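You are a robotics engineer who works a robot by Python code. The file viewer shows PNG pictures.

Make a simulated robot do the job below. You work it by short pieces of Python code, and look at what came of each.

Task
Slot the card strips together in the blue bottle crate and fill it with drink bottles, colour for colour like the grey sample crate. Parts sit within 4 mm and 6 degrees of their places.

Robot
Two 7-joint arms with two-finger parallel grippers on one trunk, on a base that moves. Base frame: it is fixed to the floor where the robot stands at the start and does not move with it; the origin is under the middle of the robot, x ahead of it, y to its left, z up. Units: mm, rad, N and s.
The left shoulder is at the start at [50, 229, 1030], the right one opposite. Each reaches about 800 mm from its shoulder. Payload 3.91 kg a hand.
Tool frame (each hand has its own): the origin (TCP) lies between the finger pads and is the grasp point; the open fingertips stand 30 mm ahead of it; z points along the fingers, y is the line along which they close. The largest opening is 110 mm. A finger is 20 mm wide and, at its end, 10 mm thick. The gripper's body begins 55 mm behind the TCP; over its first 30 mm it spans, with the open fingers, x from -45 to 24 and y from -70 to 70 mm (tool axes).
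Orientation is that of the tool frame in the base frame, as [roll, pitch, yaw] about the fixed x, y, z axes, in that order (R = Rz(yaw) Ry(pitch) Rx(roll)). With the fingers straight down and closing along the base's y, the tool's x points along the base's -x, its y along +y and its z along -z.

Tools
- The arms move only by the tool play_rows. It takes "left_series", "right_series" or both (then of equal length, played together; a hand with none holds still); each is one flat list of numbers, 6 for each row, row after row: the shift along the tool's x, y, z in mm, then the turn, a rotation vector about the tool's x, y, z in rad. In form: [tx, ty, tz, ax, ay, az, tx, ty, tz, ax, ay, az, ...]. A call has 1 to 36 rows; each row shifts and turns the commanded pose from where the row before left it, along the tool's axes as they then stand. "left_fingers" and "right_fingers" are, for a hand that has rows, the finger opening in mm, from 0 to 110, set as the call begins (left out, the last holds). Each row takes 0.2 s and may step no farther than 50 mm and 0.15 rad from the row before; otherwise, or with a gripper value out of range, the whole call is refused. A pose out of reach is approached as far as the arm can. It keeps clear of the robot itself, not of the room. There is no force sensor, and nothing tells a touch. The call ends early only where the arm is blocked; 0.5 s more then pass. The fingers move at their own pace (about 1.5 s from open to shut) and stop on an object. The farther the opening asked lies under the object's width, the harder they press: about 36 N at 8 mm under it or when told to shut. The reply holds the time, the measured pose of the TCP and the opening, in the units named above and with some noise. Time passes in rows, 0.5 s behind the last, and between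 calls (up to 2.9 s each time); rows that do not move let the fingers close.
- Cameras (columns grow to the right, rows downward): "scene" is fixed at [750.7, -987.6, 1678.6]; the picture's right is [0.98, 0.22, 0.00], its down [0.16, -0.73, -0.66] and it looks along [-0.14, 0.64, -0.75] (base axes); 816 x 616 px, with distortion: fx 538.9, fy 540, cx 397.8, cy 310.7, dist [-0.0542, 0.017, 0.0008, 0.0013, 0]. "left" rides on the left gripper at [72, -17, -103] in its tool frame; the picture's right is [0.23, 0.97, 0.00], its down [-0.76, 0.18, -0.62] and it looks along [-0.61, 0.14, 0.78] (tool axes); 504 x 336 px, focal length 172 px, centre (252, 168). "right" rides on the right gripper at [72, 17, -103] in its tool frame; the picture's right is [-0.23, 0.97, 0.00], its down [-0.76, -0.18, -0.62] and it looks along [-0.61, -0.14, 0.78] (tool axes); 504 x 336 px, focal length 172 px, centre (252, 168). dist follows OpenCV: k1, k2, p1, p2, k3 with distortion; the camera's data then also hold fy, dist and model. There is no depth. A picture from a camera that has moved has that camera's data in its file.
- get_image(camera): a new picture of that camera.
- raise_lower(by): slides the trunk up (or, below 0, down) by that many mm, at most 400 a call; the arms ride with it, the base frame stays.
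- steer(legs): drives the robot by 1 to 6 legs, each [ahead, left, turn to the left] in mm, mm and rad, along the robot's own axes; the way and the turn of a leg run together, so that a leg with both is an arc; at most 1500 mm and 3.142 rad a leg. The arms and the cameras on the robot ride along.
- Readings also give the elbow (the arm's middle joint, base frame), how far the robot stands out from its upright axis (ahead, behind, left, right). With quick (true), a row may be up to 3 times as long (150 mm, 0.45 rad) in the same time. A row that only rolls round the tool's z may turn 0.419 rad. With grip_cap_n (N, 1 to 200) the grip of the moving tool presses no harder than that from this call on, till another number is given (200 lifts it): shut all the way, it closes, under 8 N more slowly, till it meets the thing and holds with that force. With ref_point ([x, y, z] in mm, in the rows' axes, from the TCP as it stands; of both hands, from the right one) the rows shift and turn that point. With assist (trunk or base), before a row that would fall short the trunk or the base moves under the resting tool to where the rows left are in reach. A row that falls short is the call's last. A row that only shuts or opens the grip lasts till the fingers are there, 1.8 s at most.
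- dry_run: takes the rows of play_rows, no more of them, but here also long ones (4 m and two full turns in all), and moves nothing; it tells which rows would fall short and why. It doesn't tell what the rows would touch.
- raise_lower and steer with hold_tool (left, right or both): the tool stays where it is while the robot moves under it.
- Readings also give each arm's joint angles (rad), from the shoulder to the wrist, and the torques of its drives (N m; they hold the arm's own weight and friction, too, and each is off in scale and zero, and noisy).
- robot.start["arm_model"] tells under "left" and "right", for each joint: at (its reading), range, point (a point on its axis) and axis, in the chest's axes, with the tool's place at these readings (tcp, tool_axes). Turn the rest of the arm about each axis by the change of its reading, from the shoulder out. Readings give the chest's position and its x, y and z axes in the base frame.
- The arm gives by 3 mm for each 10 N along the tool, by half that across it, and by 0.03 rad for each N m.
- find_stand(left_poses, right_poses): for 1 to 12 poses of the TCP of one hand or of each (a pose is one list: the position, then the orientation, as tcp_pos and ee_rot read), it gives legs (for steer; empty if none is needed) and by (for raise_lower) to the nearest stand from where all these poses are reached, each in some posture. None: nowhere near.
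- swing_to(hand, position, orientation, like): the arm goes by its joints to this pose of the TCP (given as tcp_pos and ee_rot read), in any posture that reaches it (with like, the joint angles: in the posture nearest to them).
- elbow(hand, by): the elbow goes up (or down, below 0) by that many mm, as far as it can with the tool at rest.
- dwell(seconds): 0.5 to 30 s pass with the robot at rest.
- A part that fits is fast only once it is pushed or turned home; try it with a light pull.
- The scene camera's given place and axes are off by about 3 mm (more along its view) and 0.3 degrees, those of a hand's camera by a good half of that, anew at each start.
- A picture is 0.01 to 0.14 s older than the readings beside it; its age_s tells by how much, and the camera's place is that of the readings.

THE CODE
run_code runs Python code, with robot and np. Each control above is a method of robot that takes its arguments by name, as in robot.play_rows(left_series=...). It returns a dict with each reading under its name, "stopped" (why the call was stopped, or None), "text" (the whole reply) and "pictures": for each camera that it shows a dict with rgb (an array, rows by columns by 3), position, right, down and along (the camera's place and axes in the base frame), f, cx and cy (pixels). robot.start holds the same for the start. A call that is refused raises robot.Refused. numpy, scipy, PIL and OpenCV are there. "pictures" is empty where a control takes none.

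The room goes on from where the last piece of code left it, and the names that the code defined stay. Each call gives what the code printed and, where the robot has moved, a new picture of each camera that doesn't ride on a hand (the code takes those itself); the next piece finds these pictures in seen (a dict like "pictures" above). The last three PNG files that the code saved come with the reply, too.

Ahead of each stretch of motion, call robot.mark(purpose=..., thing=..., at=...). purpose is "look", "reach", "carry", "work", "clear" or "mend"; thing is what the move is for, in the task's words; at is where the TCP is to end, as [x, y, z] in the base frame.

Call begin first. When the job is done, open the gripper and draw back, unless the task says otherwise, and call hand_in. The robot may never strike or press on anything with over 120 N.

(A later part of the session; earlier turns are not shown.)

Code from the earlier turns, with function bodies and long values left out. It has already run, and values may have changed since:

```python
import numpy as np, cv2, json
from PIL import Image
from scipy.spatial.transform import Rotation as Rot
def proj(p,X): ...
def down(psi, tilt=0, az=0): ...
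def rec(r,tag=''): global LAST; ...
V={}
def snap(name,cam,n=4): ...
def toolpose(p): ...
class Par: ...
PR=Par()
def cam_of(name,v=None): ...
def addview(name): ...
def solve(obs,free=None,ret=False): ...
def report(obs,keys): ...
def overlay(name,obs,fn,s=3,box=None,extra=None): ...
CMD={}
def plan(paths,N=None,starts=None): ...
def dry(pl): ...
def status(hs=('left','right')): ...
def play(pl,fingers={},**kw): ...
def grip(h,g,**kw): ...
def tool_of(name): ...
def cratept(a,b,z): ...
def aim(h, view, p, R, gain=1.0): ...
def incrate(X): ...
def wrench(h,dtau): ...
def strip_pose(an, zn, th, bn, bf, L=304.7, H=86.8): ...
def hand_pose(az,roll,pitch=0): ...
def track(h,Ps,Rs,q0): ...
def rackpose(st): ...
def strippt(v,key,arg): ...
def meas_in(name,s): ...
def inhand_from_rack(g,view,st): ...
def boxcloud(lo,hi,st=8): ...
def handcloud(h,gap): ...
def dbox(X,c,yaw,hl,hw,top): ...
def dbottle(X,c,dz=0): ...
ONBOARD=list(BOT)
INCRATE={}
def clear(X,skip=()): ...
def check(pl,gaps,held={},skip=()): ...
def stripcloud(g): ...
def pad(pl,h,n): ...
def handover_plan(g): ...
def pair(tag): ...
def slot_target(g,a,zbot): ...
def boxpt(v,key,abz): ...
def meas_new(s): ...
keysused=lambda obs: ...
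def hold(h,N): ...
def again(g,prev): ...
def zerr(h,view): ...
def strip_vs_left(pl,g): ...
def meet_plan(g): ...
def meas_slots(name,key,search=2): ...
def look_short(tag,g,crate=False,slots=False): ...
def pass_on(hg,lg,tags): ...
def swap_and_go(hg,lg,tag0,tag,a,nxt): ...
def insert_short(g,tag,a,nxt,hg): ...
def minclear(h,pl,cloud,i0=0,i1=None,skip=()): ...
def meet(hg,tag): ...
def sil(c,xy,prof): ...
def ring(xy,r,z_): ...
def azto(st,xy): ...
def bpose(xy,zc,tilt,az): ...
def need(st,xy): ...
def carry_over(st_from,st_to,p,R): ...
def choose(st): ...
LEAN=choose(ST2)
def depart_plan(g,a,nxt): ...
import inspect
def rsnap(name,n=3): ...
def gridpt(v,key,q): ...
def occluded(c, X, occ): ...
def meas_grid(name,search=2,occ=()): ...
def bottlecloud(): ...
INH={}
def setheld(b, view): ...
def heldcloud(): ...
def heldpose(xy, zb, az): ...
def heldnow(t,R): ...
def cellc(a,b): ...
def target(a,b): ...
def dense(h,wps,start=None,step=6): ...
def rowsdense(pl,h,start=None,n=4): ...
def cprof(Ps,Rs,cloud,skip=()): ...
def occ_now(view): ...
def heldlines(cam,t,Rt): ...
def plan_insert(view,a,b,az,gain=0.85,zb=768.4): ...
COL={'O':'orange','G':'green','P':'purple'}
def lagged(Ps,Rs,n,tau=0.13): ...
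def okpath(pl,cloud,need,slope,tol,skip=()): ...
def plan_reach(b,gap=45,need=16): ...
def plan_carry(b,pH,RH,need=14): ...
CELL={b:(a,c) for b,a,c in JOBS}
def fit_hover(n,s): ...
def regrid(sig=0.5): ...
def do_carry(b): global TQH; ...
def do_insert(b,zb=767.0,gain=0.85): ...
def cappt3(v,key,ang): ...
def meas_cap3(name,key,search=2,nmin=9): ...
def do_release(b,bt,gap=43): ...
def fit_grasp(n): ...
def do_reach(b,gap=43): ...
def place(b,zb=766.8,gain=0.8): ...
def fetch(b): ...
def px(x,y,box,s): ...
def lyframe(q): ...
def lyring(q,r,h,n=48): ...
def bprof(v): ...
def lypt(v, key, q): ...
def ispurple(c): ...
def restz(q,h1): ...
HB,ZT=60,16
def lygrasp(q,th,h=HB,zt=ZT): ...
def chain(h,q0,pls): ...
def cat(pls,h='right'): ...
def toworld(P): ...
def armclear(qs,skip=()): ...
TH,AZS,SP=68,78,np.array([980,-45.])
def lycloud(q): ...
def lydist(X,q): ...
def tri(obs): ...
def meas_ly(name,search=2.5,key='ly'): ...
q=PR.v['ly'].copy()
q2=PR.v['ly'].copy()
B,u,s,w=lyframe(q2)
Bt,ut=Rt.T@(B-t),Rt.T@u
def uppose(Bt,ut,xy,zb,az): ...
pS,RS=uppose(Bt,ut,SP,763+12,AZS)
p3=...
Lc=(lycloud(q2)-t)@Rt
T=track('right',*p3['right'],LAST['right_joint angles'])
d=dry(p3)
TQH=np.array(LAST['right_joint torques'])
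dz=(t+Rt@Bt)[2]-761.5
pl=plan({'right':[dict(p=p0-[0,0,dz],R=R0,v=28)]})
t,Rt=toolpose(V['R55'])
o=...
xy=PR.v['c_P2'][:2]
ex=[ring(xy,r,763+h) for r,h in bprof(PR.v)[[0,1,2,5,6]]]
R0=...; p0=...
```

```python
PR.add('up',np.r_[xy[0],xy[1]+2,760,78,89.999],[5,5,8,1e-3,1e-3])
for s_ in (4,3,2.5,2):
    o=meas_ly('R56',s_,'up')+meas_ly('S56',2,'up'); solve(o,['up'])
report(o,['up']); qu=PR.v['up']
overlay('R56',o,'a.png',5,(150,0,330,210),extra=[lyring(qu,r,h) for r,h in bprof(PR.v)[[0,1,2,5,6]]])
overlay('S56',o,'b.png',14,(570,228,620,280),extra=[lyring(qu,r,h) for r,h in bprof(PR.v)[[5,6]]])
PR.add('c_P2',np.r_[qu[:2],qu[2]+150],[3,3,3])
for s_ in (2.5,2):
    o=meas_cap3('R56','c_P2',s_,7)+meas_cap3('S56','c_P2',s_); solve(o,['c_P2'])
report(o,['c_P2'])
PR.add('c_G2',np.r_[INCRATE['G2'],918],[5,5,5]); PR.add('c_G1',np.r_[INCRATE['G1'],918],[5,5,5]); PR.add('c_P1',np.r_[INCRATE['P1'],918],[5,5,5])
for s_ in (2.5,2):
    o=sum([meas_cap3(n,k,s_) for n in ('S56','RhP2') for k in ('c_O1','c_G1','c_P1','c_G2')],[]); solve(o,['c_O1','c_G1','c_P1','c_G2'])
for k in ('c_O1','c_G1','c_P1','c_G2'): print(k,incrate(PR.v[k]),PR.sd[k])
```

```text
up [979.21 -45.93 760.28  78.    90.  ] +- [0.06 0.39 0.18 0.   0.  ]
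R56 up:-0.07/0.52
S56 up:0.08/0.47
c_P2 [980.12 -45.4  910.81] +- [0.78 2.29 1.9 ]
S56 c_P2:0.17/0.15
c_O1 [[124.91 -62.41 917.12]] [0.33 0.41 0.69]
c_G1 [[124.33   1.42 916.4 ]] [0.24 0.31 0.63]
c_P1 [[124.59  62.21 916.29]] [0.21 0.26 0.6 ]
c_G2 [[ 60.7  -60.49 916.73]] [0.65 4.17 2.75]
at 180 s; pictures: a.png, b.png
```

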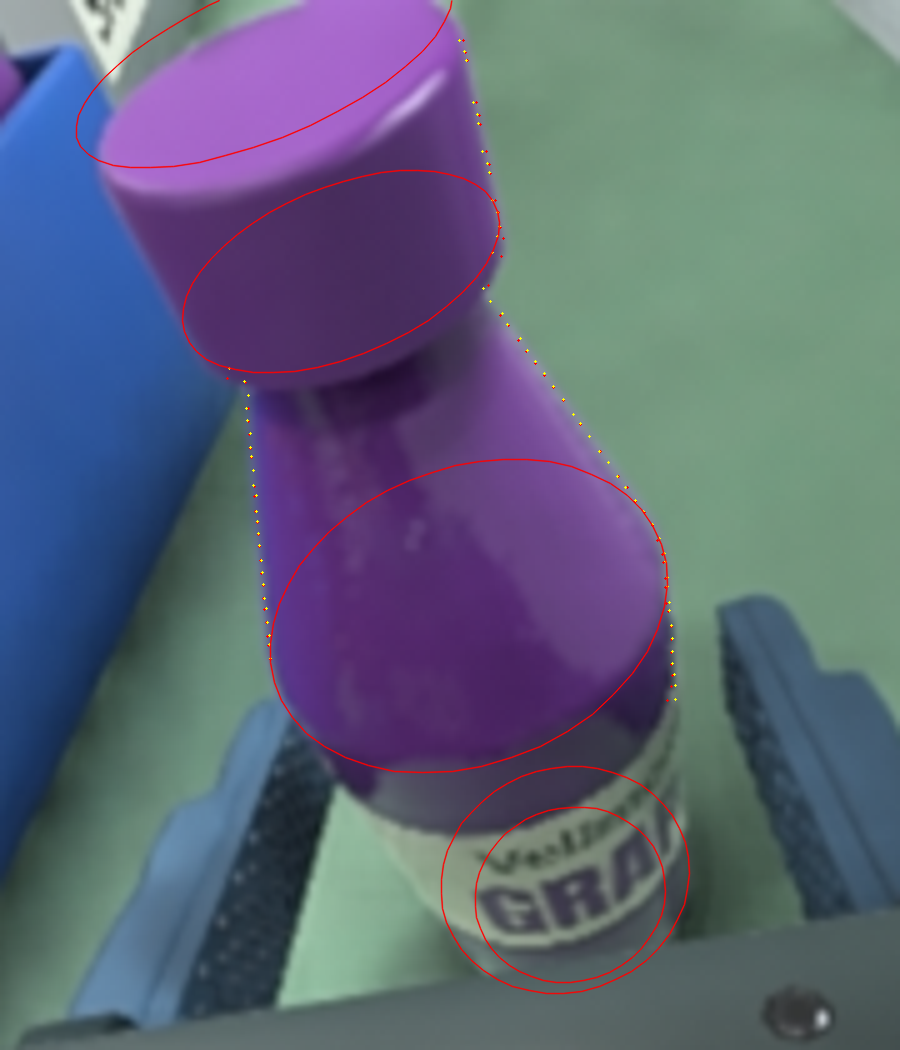

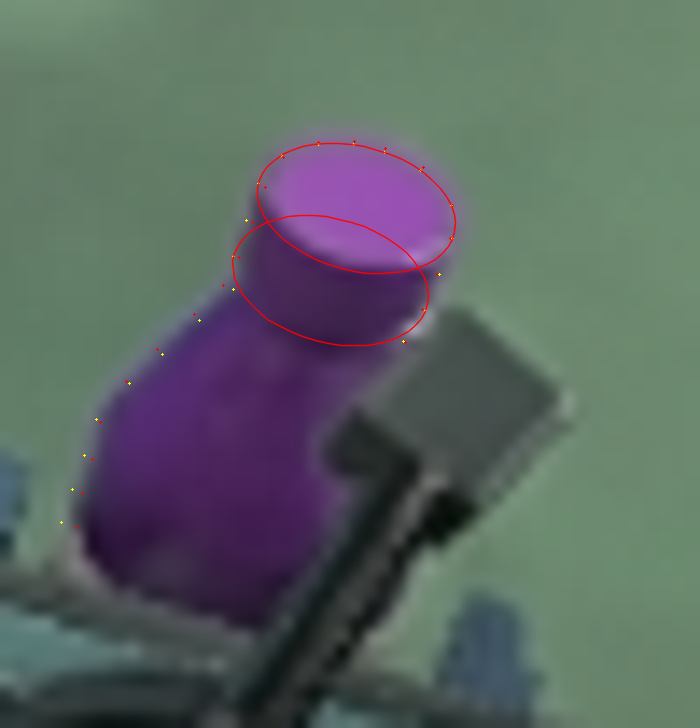

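```python
xy=np.array([979.6,-45.7]); ZC=901.7; PR.v['b_P2']=xy.copy(); LEAN['P2']=(18,65,45)
pC,RC=bpose(xy,ZC,18,65)
p4=plan({'right':[dict(p=pC,R=RC,v=110)]},N=12); d=dry(p4); print(d); assert 'every row' in d
Ps,Rs=rowsdense(p4,'right',n=2); print([round(dbottle(handcloud('right',70)@R.T+p,xy,-9.3).min()) for p,R in zip(Ps,Rs)])
robot.mark(purpose='mend',thing='purple drink bottle',at=[float(x) for x in pC])
play(p4); status(['right'])
rsnap('RgP2b',6); snap('S57','scene',6); addview('RgP2b')
PR.add('c_P2',np.r_[xy,909.3],[3,3,2])
for s_ in (2.5,2):
    o=meas_cap3('RgP2b','c_P2',s_,7)+meas_cap3('S56','c_P2',s_); solve(o,['c_P2'])
report(o,['c_P2']); t,Rt=tool_of('RgP2b'); print('cap in tool',Rt.T@(PR.v['c_P2']-[0,0,7.6]-t))
overlay('RgP2b',o,'a.png',4,(130,40,400,220),extra=[ring(PR.v['c_P2'][:2],15,PR.v['c_P2'][2]),ring(PR.v['c_P2'][:2],27,PR.v['c_P2'][2]-58)])
```

```text
every row is in reach
[8, 8, 8, 7, 7, 7, 7, 8, 8, 8, 8, 8, 8, 8, 8, 9, 10, 11, 13, 15, 16, 18, 19, 20, 20]
right tcp [977.5 -52.5 918.7] err [ 0.38 -1.48 -1.07] [ 1.41  1.01 -5.97] gap 70.5 q [ 1.17  1.11 -1.27  1.06 -1.61  1.12 -0.25]
t 182.4 chest z 1201.2 stopped None
c_P2 [980.31 -45.04 910.1 ] +- [0.2  0.22 0.46]
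RgP2b c_P2:0.39/0.39
S56 c_P2:0.16/0.19
cap in tool [ 2.1  -0.65 18.69]
at 182 s; pictures: scene, a.png
```

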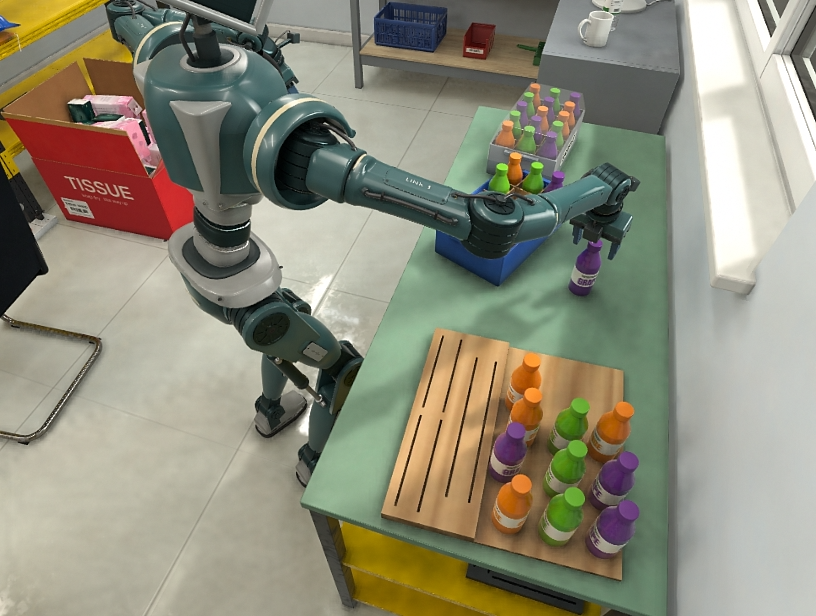

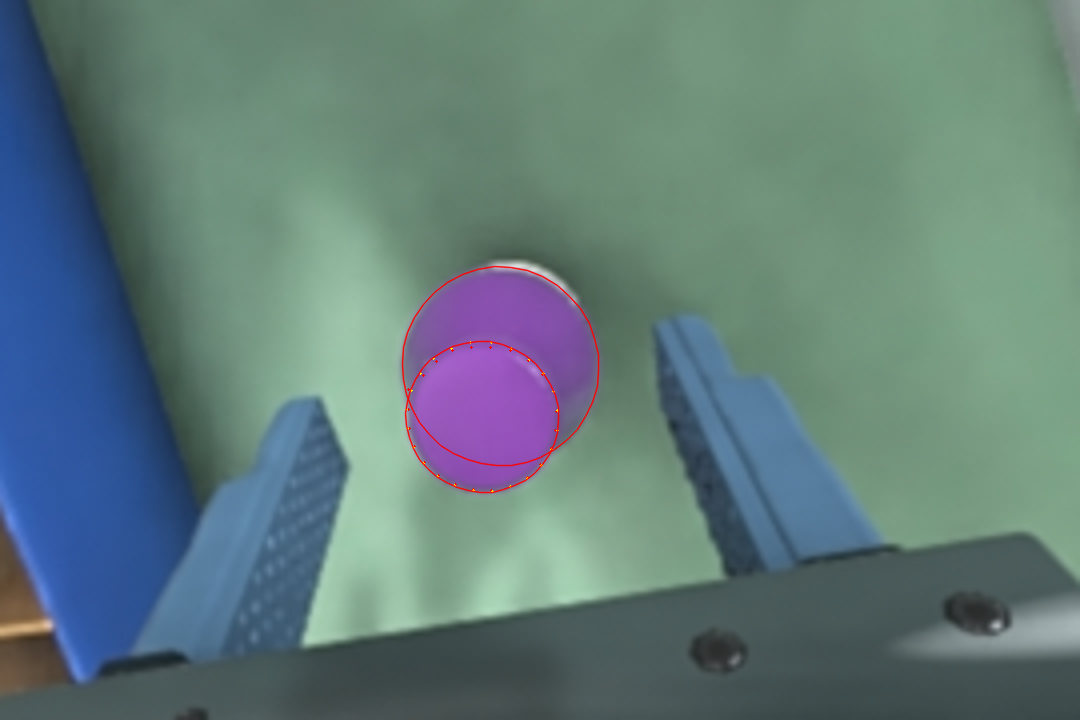

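```python
def setheld(b,view,zc=911):
    t,Rt=tool_of(view); c=Rt.T@(np.r_[PR.v['b_'+b][:2],zc]-t); off=c[1]; c[1]=0
    u=Rt.T@np.array([0,0,1.]); u[1]=0; u/=np.linalg.norm(u)
    INH.update(b=b,c=c,u=u); return c,off,u
PR.v['b_P2']=PR.v['c_P2'][:2].copy(); print(setheld('P2','RgP2b',902.1))
grip('right',0); status(['right']); q0_=np.array(LAST['right_joint torques'])
assert 26.5<LAST['right_finger_gap']<30.5
rsnap('R58',4)
a,c=CELL['P2']; pH,RH=heldpose(cratept(*target(a,c),0),869.5,45)
robot.mark(purpose='carry',thing='purple drink bottle',at=[float(x) for x in pH-[0,0,102]])
p0,R0=CMD['right']; play(plan({'right':[dict(p=p0+[0,0,12],R=R0,v=60)]})); status(['right']); print(np.array(LAST['right_joint torques'])-q0_)
rsnap('R59',4)
im=np.hstack([np.array(Image.fromarray(V[n]['rgb'][95:175,222:295]).resize((730,800),Image.BICUBIC)) for n in ('R58','R59')]); Image.fromarray(im).save('a.png')
```

```text
(array([ 1.98,  0.  , 19.07]), np.float64(-0.6522639456737892), array([ 0.31,  0.  , -0.95]))
right tcp [977.4 -52.4 918.6] err [ 0.28 -1.38 -1.17] [ 1.43 -1.29  1.35] gap 28.5 q [ 1.17  1.11 -1.27  1.06 -1.61  1.12 -0.26]
t 183.4 chest z 1201.2 stopped None
right tcp [976.4 -51.3 930.7] err [-0.72 -0.28 -1.07] [2.31 0.6  2.03] gap 28.4 q [ 1.19  1.11 -1.27  1.07 -1.62  1.15 -0.26]
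t 184.3 chest z 1201.2 stopped None
[ 1.19  0.6   0.9   0.07 -0.08 -0.13  0.06]
at 184 s; pictures: scene, a.png
```

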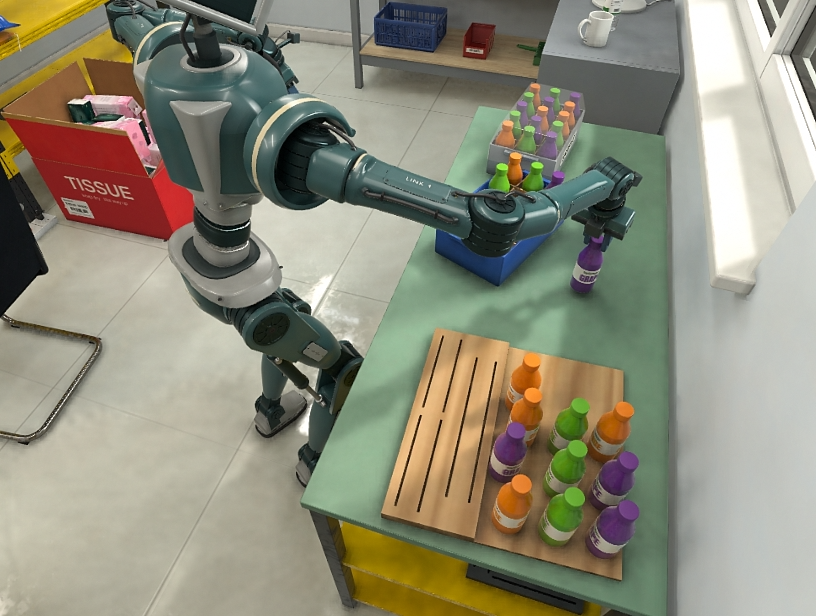

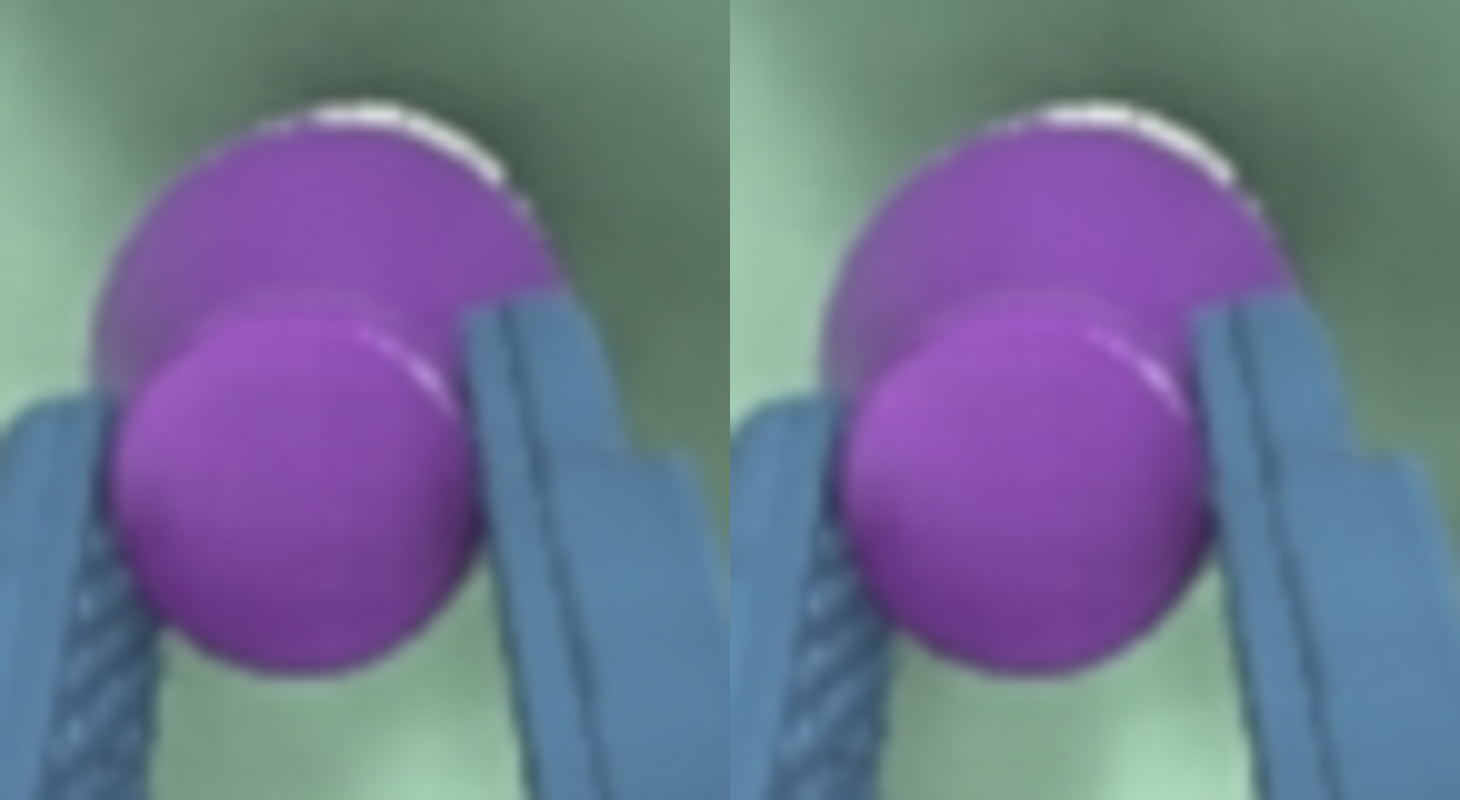

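```python
def do_carry(b,gripped=False):
    a,c=CELL[b]; pH,RH=heldpose(cratept(*target(a,c),0),869.5,LEAN[b][2]); pl=plan_carry(b,pH,RH); d=dry(pl)
    if 'every row' not in d: print(d); raise RuntimeError('reach')
    if not gripped:
        grip('right',0); g=LAST['right_finger_gap']; print('gap',g); assert 26.5<g<30.5
        robot.mark(purpose='carry',thing=COL[b[0]]+' drink bottle',at=[float(x) for x in pH-[0,0,102]])
    if b in ONBOARD: ONBOARD.remove(b)
    play(pl); status(['right']); global TQH; TQH=np.array(LAST['right_joint torques'])
    assert 26.5<LAST['right_finger_gap']<30.5, 'bottle lost'
    n,s='Rh'+b,'Sh'+b; PR.v.pop('e_'+n,None); rsnap(n,4); snap(s,'scene'); regrid(); o=fit_hover(n,s); report(o,['e_'+n,'grid'])
    t,Rt=tool_of(n); cc,bt=heldnow(t,Rt); print('cap',incrate(cc)[0],'bottom',incrate(bt)[0],'cell',np.round(cellc(a,c),1),'gap',LAST['right_finger_gap'])
    overlay(n,o,'a.png',4,(130,40,400,220),extra=heldlines(0,t,Rt))
    u=proj(cam_of(s),bt)[0].astype(int); overlay(s,[],'b.png',6,(u[0]-50,u[1]-75,u[0]+50,u[1]+35),extra=heldlines(0,t,Rt)[:2])
    return incrate(bt)[0]
def heldlines(cam,t,Rt):
    c,bt=heldnow(t,Rt); u=(c-bt)/142; out=[]
    for r_,h_ in [(27,10),(27,91),(15,149.6)]:
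        q=bt+u*h_; out.append(ring(q[:2],r_,q[2]))
    return out
do_carry('P2',True)
```

```text
carry (122, 28, 200, 110) rows 10 bottle clear ('crate', 28, 122.6, 7.0) hand ('G2', 82.21881073685773)
right tcp [ 804.7  151.2 1028.1] err [-0.25 -1.49 -0.9 ] [-2.41 -1.07 -0.21] gap 28.4 q [ 1.45  0.68 -1.33  1.3  -1.93  1.47  0.77]
t 186.7 chest z 1199.6 stopped None
e_RhP2 [ 0.33 -0.26 -0.76 -0.17 -0.1   0.22] +- [0.15 0.15 0.24 0.57 0.57 0.52]
grid [-94.85 -33.01  30.09  91.73 -31.1   30.92   0.     0.  ] +- [0.5  0.29 0.27 0.23 0.27 0.27 0.   0.  ]
RhP2 crate:-0.11/0.22 crate:-0.27/0.11 crate:-0.10/0.11 table:0.21/0.15 rim:-0.17/0.29 rim:0.14/0.42 grid:-0.04/0.09 grid:-0.03/0.02 grid:0.00/0.11 grid:0.01/0.07 grid:0.02/0.04
cap [  60.64    1.76 1011.12] bottom [ 60.37   2.18 869.12] cell [60.9  0.   2.3  2.5] gap 28.4
at 187 s; pictures: scene, a.png, b.png
```

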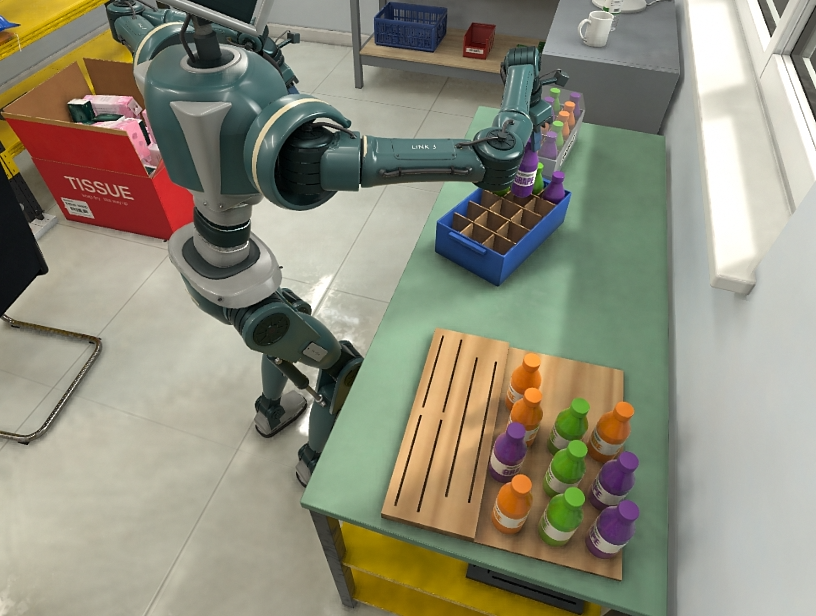

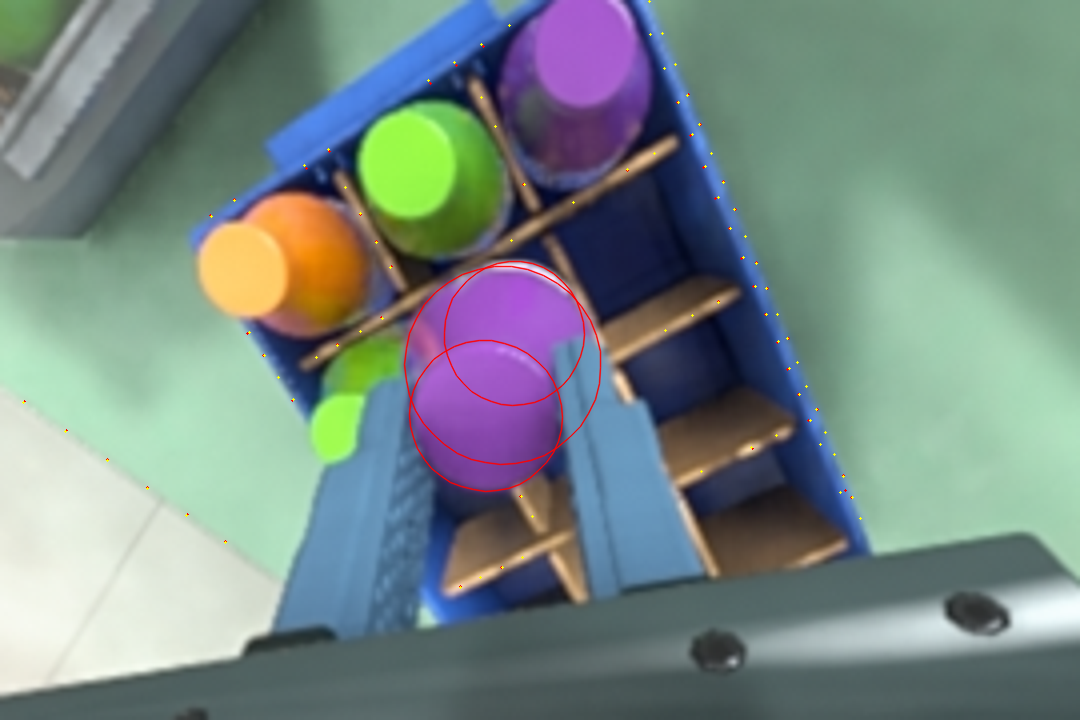

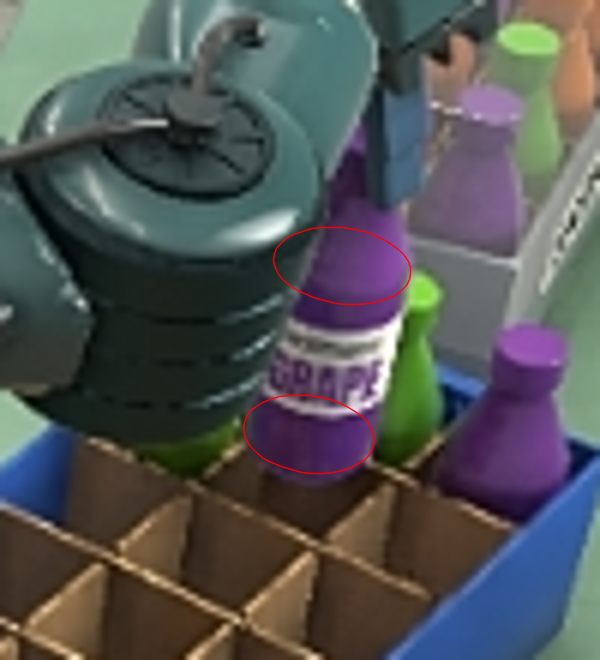

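```python
place('P2',766.3); fetch('O2')
```

```text
bottom now [ 60.37   2.18 869.12] aim [61.3  0. ] shift [-0.97  1.14]
right tcp [806.6 155.  926.1] err [ 2.62  1.17 -0.08] [-0.65 -1.05  0.73] gap 28.4 q [ 1.28  0.65 -1.38  1.24 -2.01  1.28  0.79]
t 188.5 chest z 1199.7 stopped None
dTorque [-0.85  0.65 -1.13  0.64  0.19 -0.03  0.11]
e_RiP2 [0.29 0.36 0.43 0.05 0.07 0.35] +- [0.1  0.1  0.14 0.57 0.57 0.53]
grid [-94.85 -33.01  30.18  92.04 -31.02  31.15   0.     0.  ] +- [0.5  0.5  0.22 0.18 0.21 0.22 0.   0.  ]
RiP2 crate:-0.02/0.09 crate:0.01/0.13 table:0.19/0.15 rim:-0.07/0.10 rim:0.33/0.74 grid:-0.01/0.07 grid:-0.05/0.16 grid:-0.02/0.14 grid:-0.02/0.11
cap [ 63.59   0.73 909.48] bottom [ 63.83   0.48 767.48] raw z 767.1
released; dTorque [-0.76  1.    0.26  0.01 -0.03 -0.02 -0.08] gap 43.8
reach O2 (62, 75, 140, 140) rows 17 clear ('P2', 29, 5.3, 6.5)
right tcp [ 858.5 -400.7  928.7] err [ 0.24 -0.44 -0.74] [-1.74  1.67 -0.05] gap 43.8 q [ 1.32  2.13 -1.76  1.74 -1.36  0.95 -0.57]
t 193.0 chest z 1199.1 stopped None
e_RgO2 [ 0.53  0.15  0.28 -0.01 -0.01  0.23] +- [0.15 0.19 0.25 0.6  0.6  0.59]
RgO2 t_O2:0.02/0.47 t_G3:0.22/0.48
cap in tool [-0.05  0.   17.91] y off -0.58
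carry (122, 28, 200, 110) rows 15 bottle clear ('crate', 26, 11.5, 7.0) hand ('O3', 37.46636925907222)
gap 29.0
right tcp [ 863.6  125.3 1028.6] err [ 0.88 -0.53 -0.29] [0.18 5.67 1.43] gap 29.0 q [ 1.41  0.69 -1.19  1.09 -1.91  1.53  0.43]
t 197.2 chest z 1198.2 stopped None
e_RhO2 [ 0.03 -0.41 -0.99 -0.38 -0.26  0.23] +- [0.15 0.15 0.26 0.57 0.56 0.54]
grid [-94.85 -32.92  30.18  92.03 -31.02  30.56   0.     0.  ] +- [0.5  0.3  0.5  0.24 0.5  0.27 0.   0.  ]
RhO2 crate:-0.10/0.07 crate:-0.21/0.06 crate:-0.19/0.16 table:0.07/0.20 rim:-0.09/0.31 grid:-0.02/0.05 grid:0.00/0.09 grid:0.10/0.05
cap [  61.55   62.9  1010.7 ] bottom [ 61.31  62.44 868.7 ] cell [61.3 62.2  2.4  3.1] gap 29.0
at 197 s; pictures: scene, c.png, a.png, b.png
```

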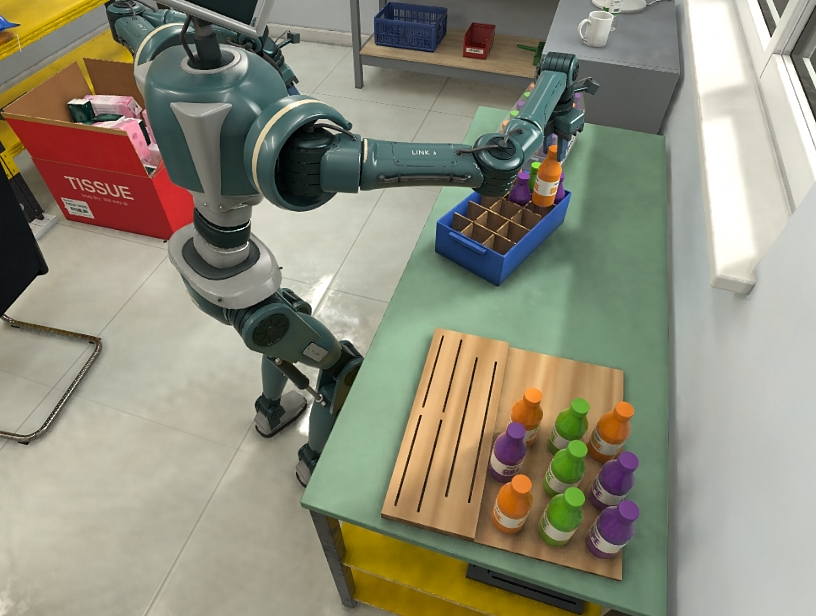

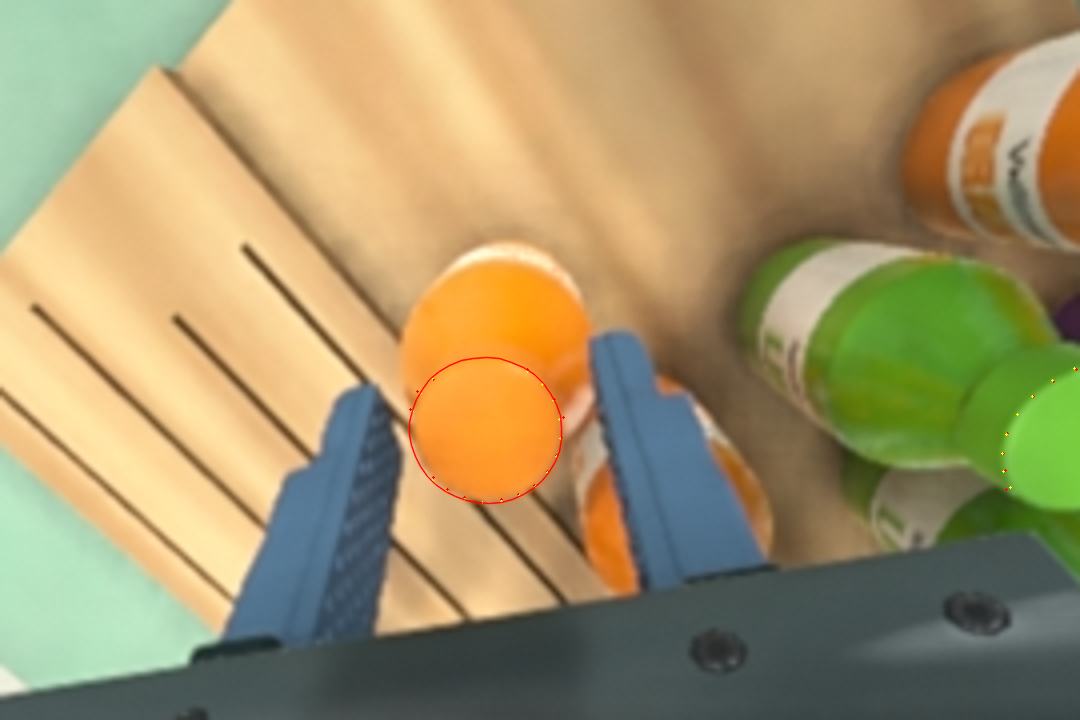

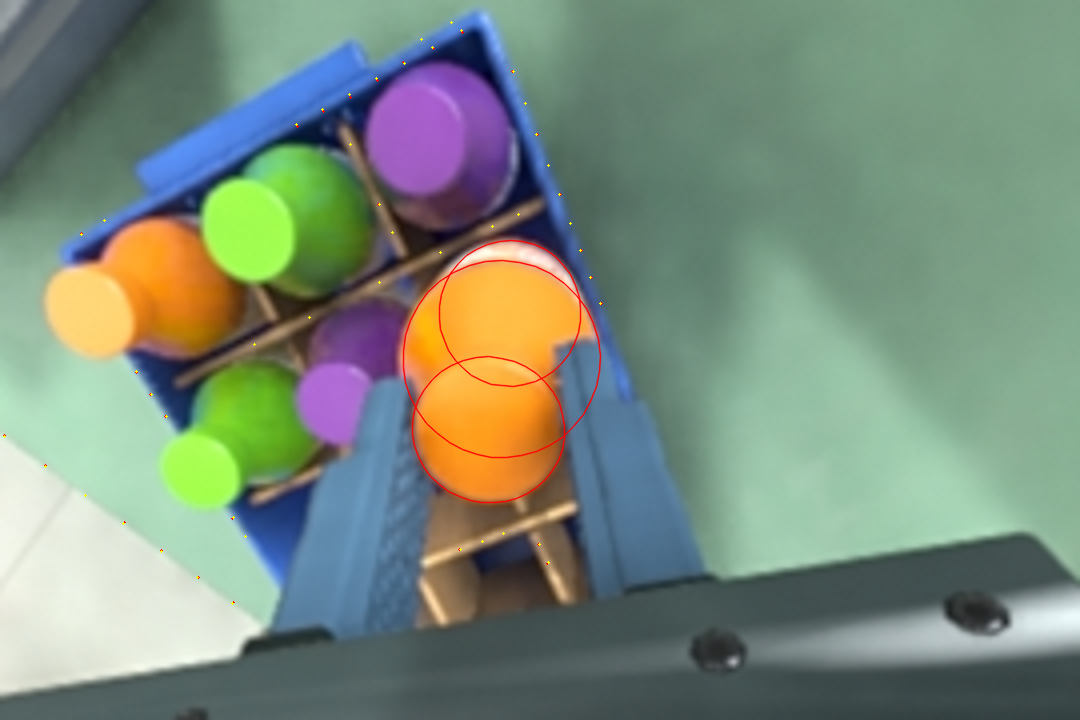

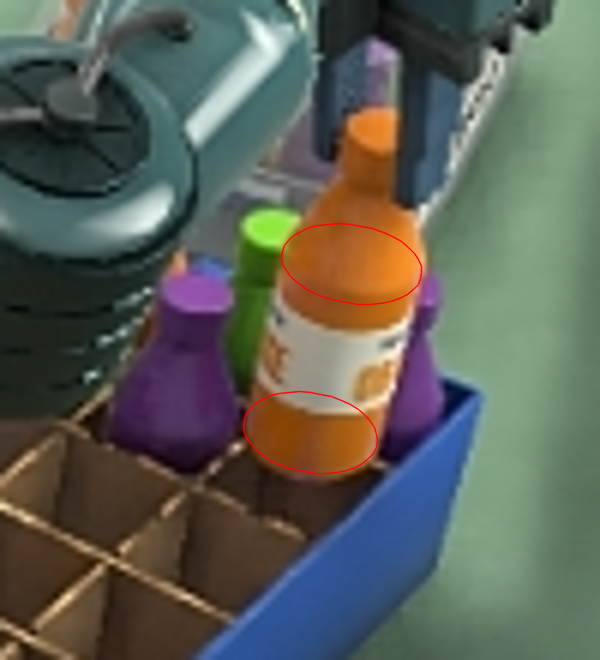

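```python
DESC=np.array([1.8,0.4,0])
def plan_insert(view,a,b,az,gain=0.35,zb=766.3):
    t,Rt=tool_of(view); c,bt=heldnow(t,Rt); xy=cratept(*target(a,b),0)
    p1,R1=heldpose(xy,bt[2],az); pc,Rc=aim('right',view,p1,R1,gain); pc=pc-(1-gain)*DESC
    pc[2]=CMD['right'][0][2]; dz=bt[2]-zb
    w=[dict(p=pc-[0,0,5],R=Rc,r=3,v=40),dict(p=pc-[0,0,bt[2]-846],R=Rc,v=65),dict(p=pc-[0,0,dz-9],R=Rc,v=170),dict(p=pc-[0,0,dz],R=Rc,v=40)]
    print('bottom now',incrate(bt)[0],'aim',np.round(target(a,b),1),'shift',(pc-CMD['right'][0])[:2])
    return plan({'right':w})
place('O2',766.0,0.35); fetch('O3')
```

```text
bottom now [ 61.31  62.44 868.7 ] aim [61.6 62.1] shift [-1.53 -0.06]
right tcp [861.4 125.7 926.2] err [ 0.21 -0.07  0.  ] [0.47 4.16 1.75] gap 29.0 q [ 1.24  0.67 -1.23  1.05 -1.96  1.33  0.44]
t 198.8 chest z 1198.2 stopped None
dTorque [-1.43  1.05 -1.07 -0.1  -0.11  0.22  0.02]
e_RiO2 [-0.1   0.27 -0.1  -0.   -0.1   0.69] +- [0.1  0.1  0.17 0.58 0.56 0.48]
grid [-94.85 -32.92  30.18  92.16 -31.02  30.35   0.     0.  ] +- [0.5  0.5  0.5  0.17 0.5  0.21 0.   0.  ]
RiO2 crate:-0.03/0.12 crate:-0.04/0.10 crate:-0.04/0.13 table:0.19/0.31 rim:-0.02/0.21 grid:-0.02/0.12 grid:0.02/0.11
cap [ 61.46  61.09 909.69] bottom [ 61.5   60.75 767.69] raw z 767.8
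released; dTorque [ 0.11 -0.25  0.41 -0.01  0.17 -0.04 -0.06] gap 43.0
reach O3 (90, 90, 140, 140) rows 18 clear ('O2', 46, 6.1, 6.5)
right tcp [ 866.5 -470.6  928.6] err [-0.39 -2.23 -1.4 ] [-6.2   2.98 -4.52] gap 43.0 q [ 1.16  2.07 -1.69  1.56 -1.35  1.11  0.21]
t 203.3 chest z 1199.7 stopped None
e_RgO3 [ 0.11 -0.76  0.32 -0.14 -0.04 -0.22] +- [0.1  0.11 0.18 0.59 0.59 0.56]
RgO3 t_O3:0.15/0.51 t_P4:-0.14/0.54 t_G3:0.13/0.56 t_G4:0.38/0.29
cap in tool [ 0.44  0.   18.77] y off -2.27
carry (122, 28, 200, 110) rows 16 bottle clear ('crate', 26, 21.7, 7.0) hand ('P4', 34.83093114932454)
gap 28.7
right tcp [ 781.3  103.8 1029.5] err [ 0.7   0.45 -0.77] [ 2.96 -2.62 -5.13] gap 28.5 q [ 1.39  0.68 -1.19  1.27 -1.79  1.78  0.81]
t 207.8 chest z 1200.6 stopped None
e_RhO3 [ 0.31 -0.71  0.36 -0.52  0.01  0.22] +- [0.15 0.21 0.21 0.55 0.56 0.53]
grid [-94.87 -33.2   29.89  91.66 -31.02  30.72   0.     0.  ] +- [0.29 0.27 0.25 0.25 0.25 0.22 0.   0.  ]
RhO3 crate:0.25/0.04 crate:-0.02/0.15 crate:-0.00/0.14 table:0.20/0.08 rim:0.53/0.57 rim:1.36/0.18 rim:-0.00/0.13 grid:0.00/0.05 grid:0.04/0.06 grid:0.05/0.14 grid:0.05/0.09 grid:0.00/0.11 grid:-0.05/0.12
cap [  -0.85    1.24 1011.34] bottom [ -0.33   1.48 869.34] cell [-1.7 -0.1  3.   2.4] gap 28.5
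at 208 s; pictures: scene, c.png, a.png, b.png
```

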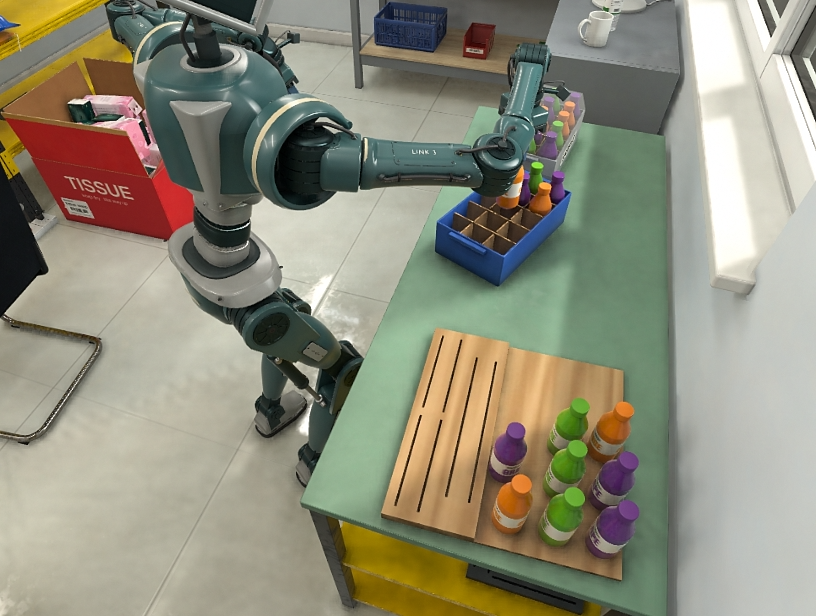

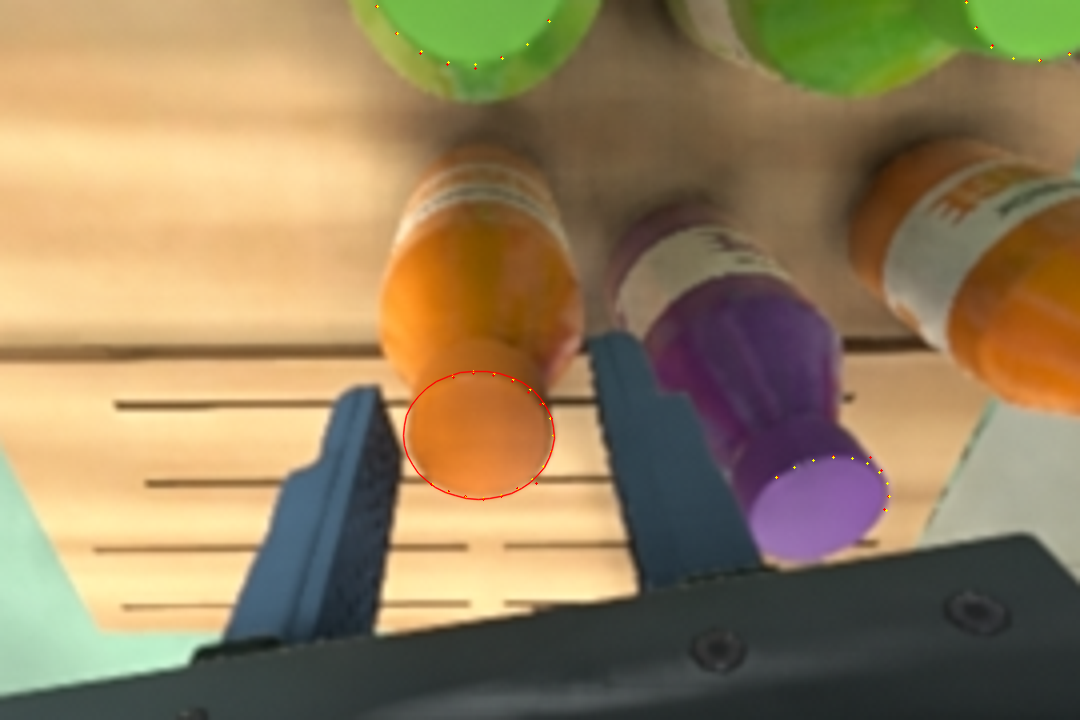

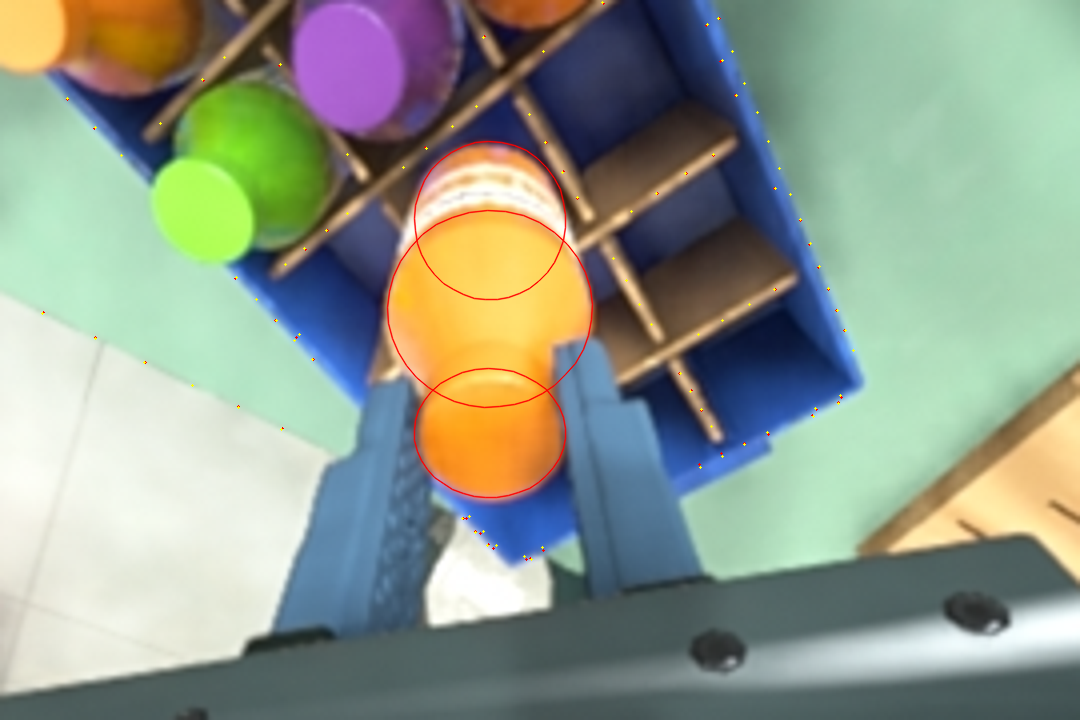

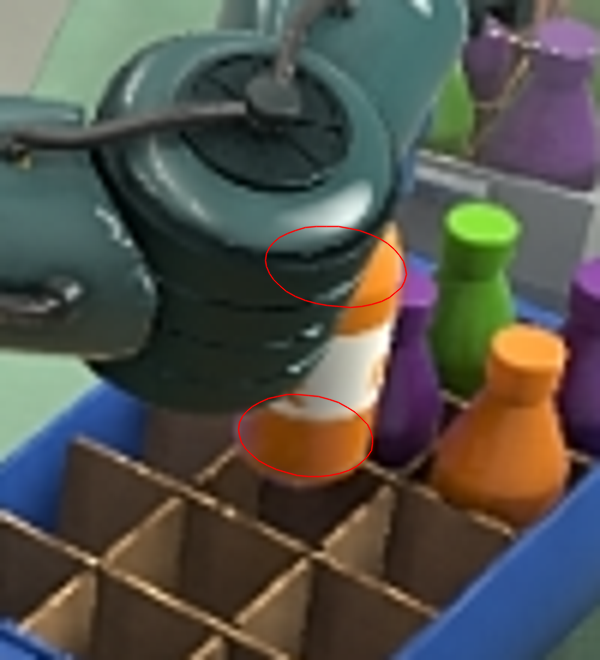

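```python
_bp=bpose
src=inspect.getsource(plan_reach).replace("p0,R0=CMD['right']; hand","pG=pG+[0,1.0,0.7]; p0,R0=CMD['right']; hand"); exec(src)
DESC=np.array([1.5,0.3,0])
place('O3',766.2,0.35); fetch('P4')
```

```text
bottom now [ -0.33   1.48 869.34] aim [-1.  -0.1] shift [-1.38 -0.14]
right tcp [779.3 102.6 928.2] err [ 0.08 -0.62  1.07] [0.62 0.08 3.09] gap 28.5 q [ 1.23  0.67 -1.24  1.23 -1.86  1.58  0.77]
t 209.6 chest z 1200.8 stopped None
dTorque [-1.8   0.28 -1.53 -0.48  0.12 -0.03 -0.09]
e_RiO3 [ 0.46 -0.12  0.85  0.01  0.31  0.5 ] +- [0.13 0.21 0.13 0.57 0.58 0.52]
grid [-95.1  -33.44  29.83  91.78 -31.7   30.75   0.     0.  ] +- [0.3  0.27 0.24 0.25 0.19 0.16 0.   0.  ]
RiO3 crate:0.08/0.12 crate:0.09/0.18 table:0.41/0.10 rim:-0.02/0.15 grid:0.03/0.06 grid:0.03/0.05 grid:0.00/0.18 grid:-0.00/0.10 grid:0.05/0.15 grid:-0.01/0.18
cap [ -1.05  -0.53 910.44] bottom [ -1.05  -0.6  768.44] raw z 767.6
released; dTorque [ 0.76  1.17  0.94  0.69 -0.14  0.02  0.14] gap 42.6
reach P4 (75, 90, 140, 140) rows 19 clear ('O3', 34, 6.0, 5.5)
right tcp [ 842.  -537.9  929.7] err [-1.37  1.06 -1.  ] [-0.49  0.96 -5.27] gap 42.6 q [ 1.3   2.2  -1.8   1.5  -1.36  1.14  0.12]
t 214.5 chest z 1200.8 stopped None
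e_RgP4 [ 0.04 -0.16  0.25 -0.07  0.01  0.  ] +- [0.25 0.3  0.35 0.6  0.6  0.6 ]
RgP4 t_O5:0.44/0.33
cap in tool [ 0.15  0.   19.58] y off 1.51
carry (140, 74, 200, 60) rows 20 bottle clear ('O3', 15, 2.1, 7.0) hand ('O5', 50.73941871139752)
gap 29.0
right tcp [ 727.8  132.8 1031.5] err [2.04 0.21 0.42] [ 4.28 -4.2  -4.13] gap 28.7 q [ 1.51  0.61 -1.4   1.32 -1.65  1.69  0.96]
t 219.4 chest z 1199.9 stopped None
e_RhP4 [ 0.02 -0.87  0.52 -0.46  0.18  0.35] +- [0.16 0.22 0.21 0.57 0.57 0.53]
grid [-94.86 -33.31  29.89  91.89 -31.42  30.86   0.     0.  ] +- [0.3  0.28 0.25 0.27 0.23 0.21 0.   0.  ]
RhP4 crate:-0.07/0.10 crate:0.12/0.19 table:0.54/0.11 rim:-0.19/0.12 rim:0.36/0.67 grid:-0.05/0.08 grid:-0.03/0.10 grid:-0.01/0.08 grid:-0.02/0.14 grid:-0.04/0.18 grid:-0.00/0.20
cap [  -0.57  -60.77 1012.16] bottom [  0.23 -60.55 870.17] cell [ -1.8 -62.6   3.1   2.7] gap 28.7
at 219 s; pictures: scene, c.png, a.png, b.png
```

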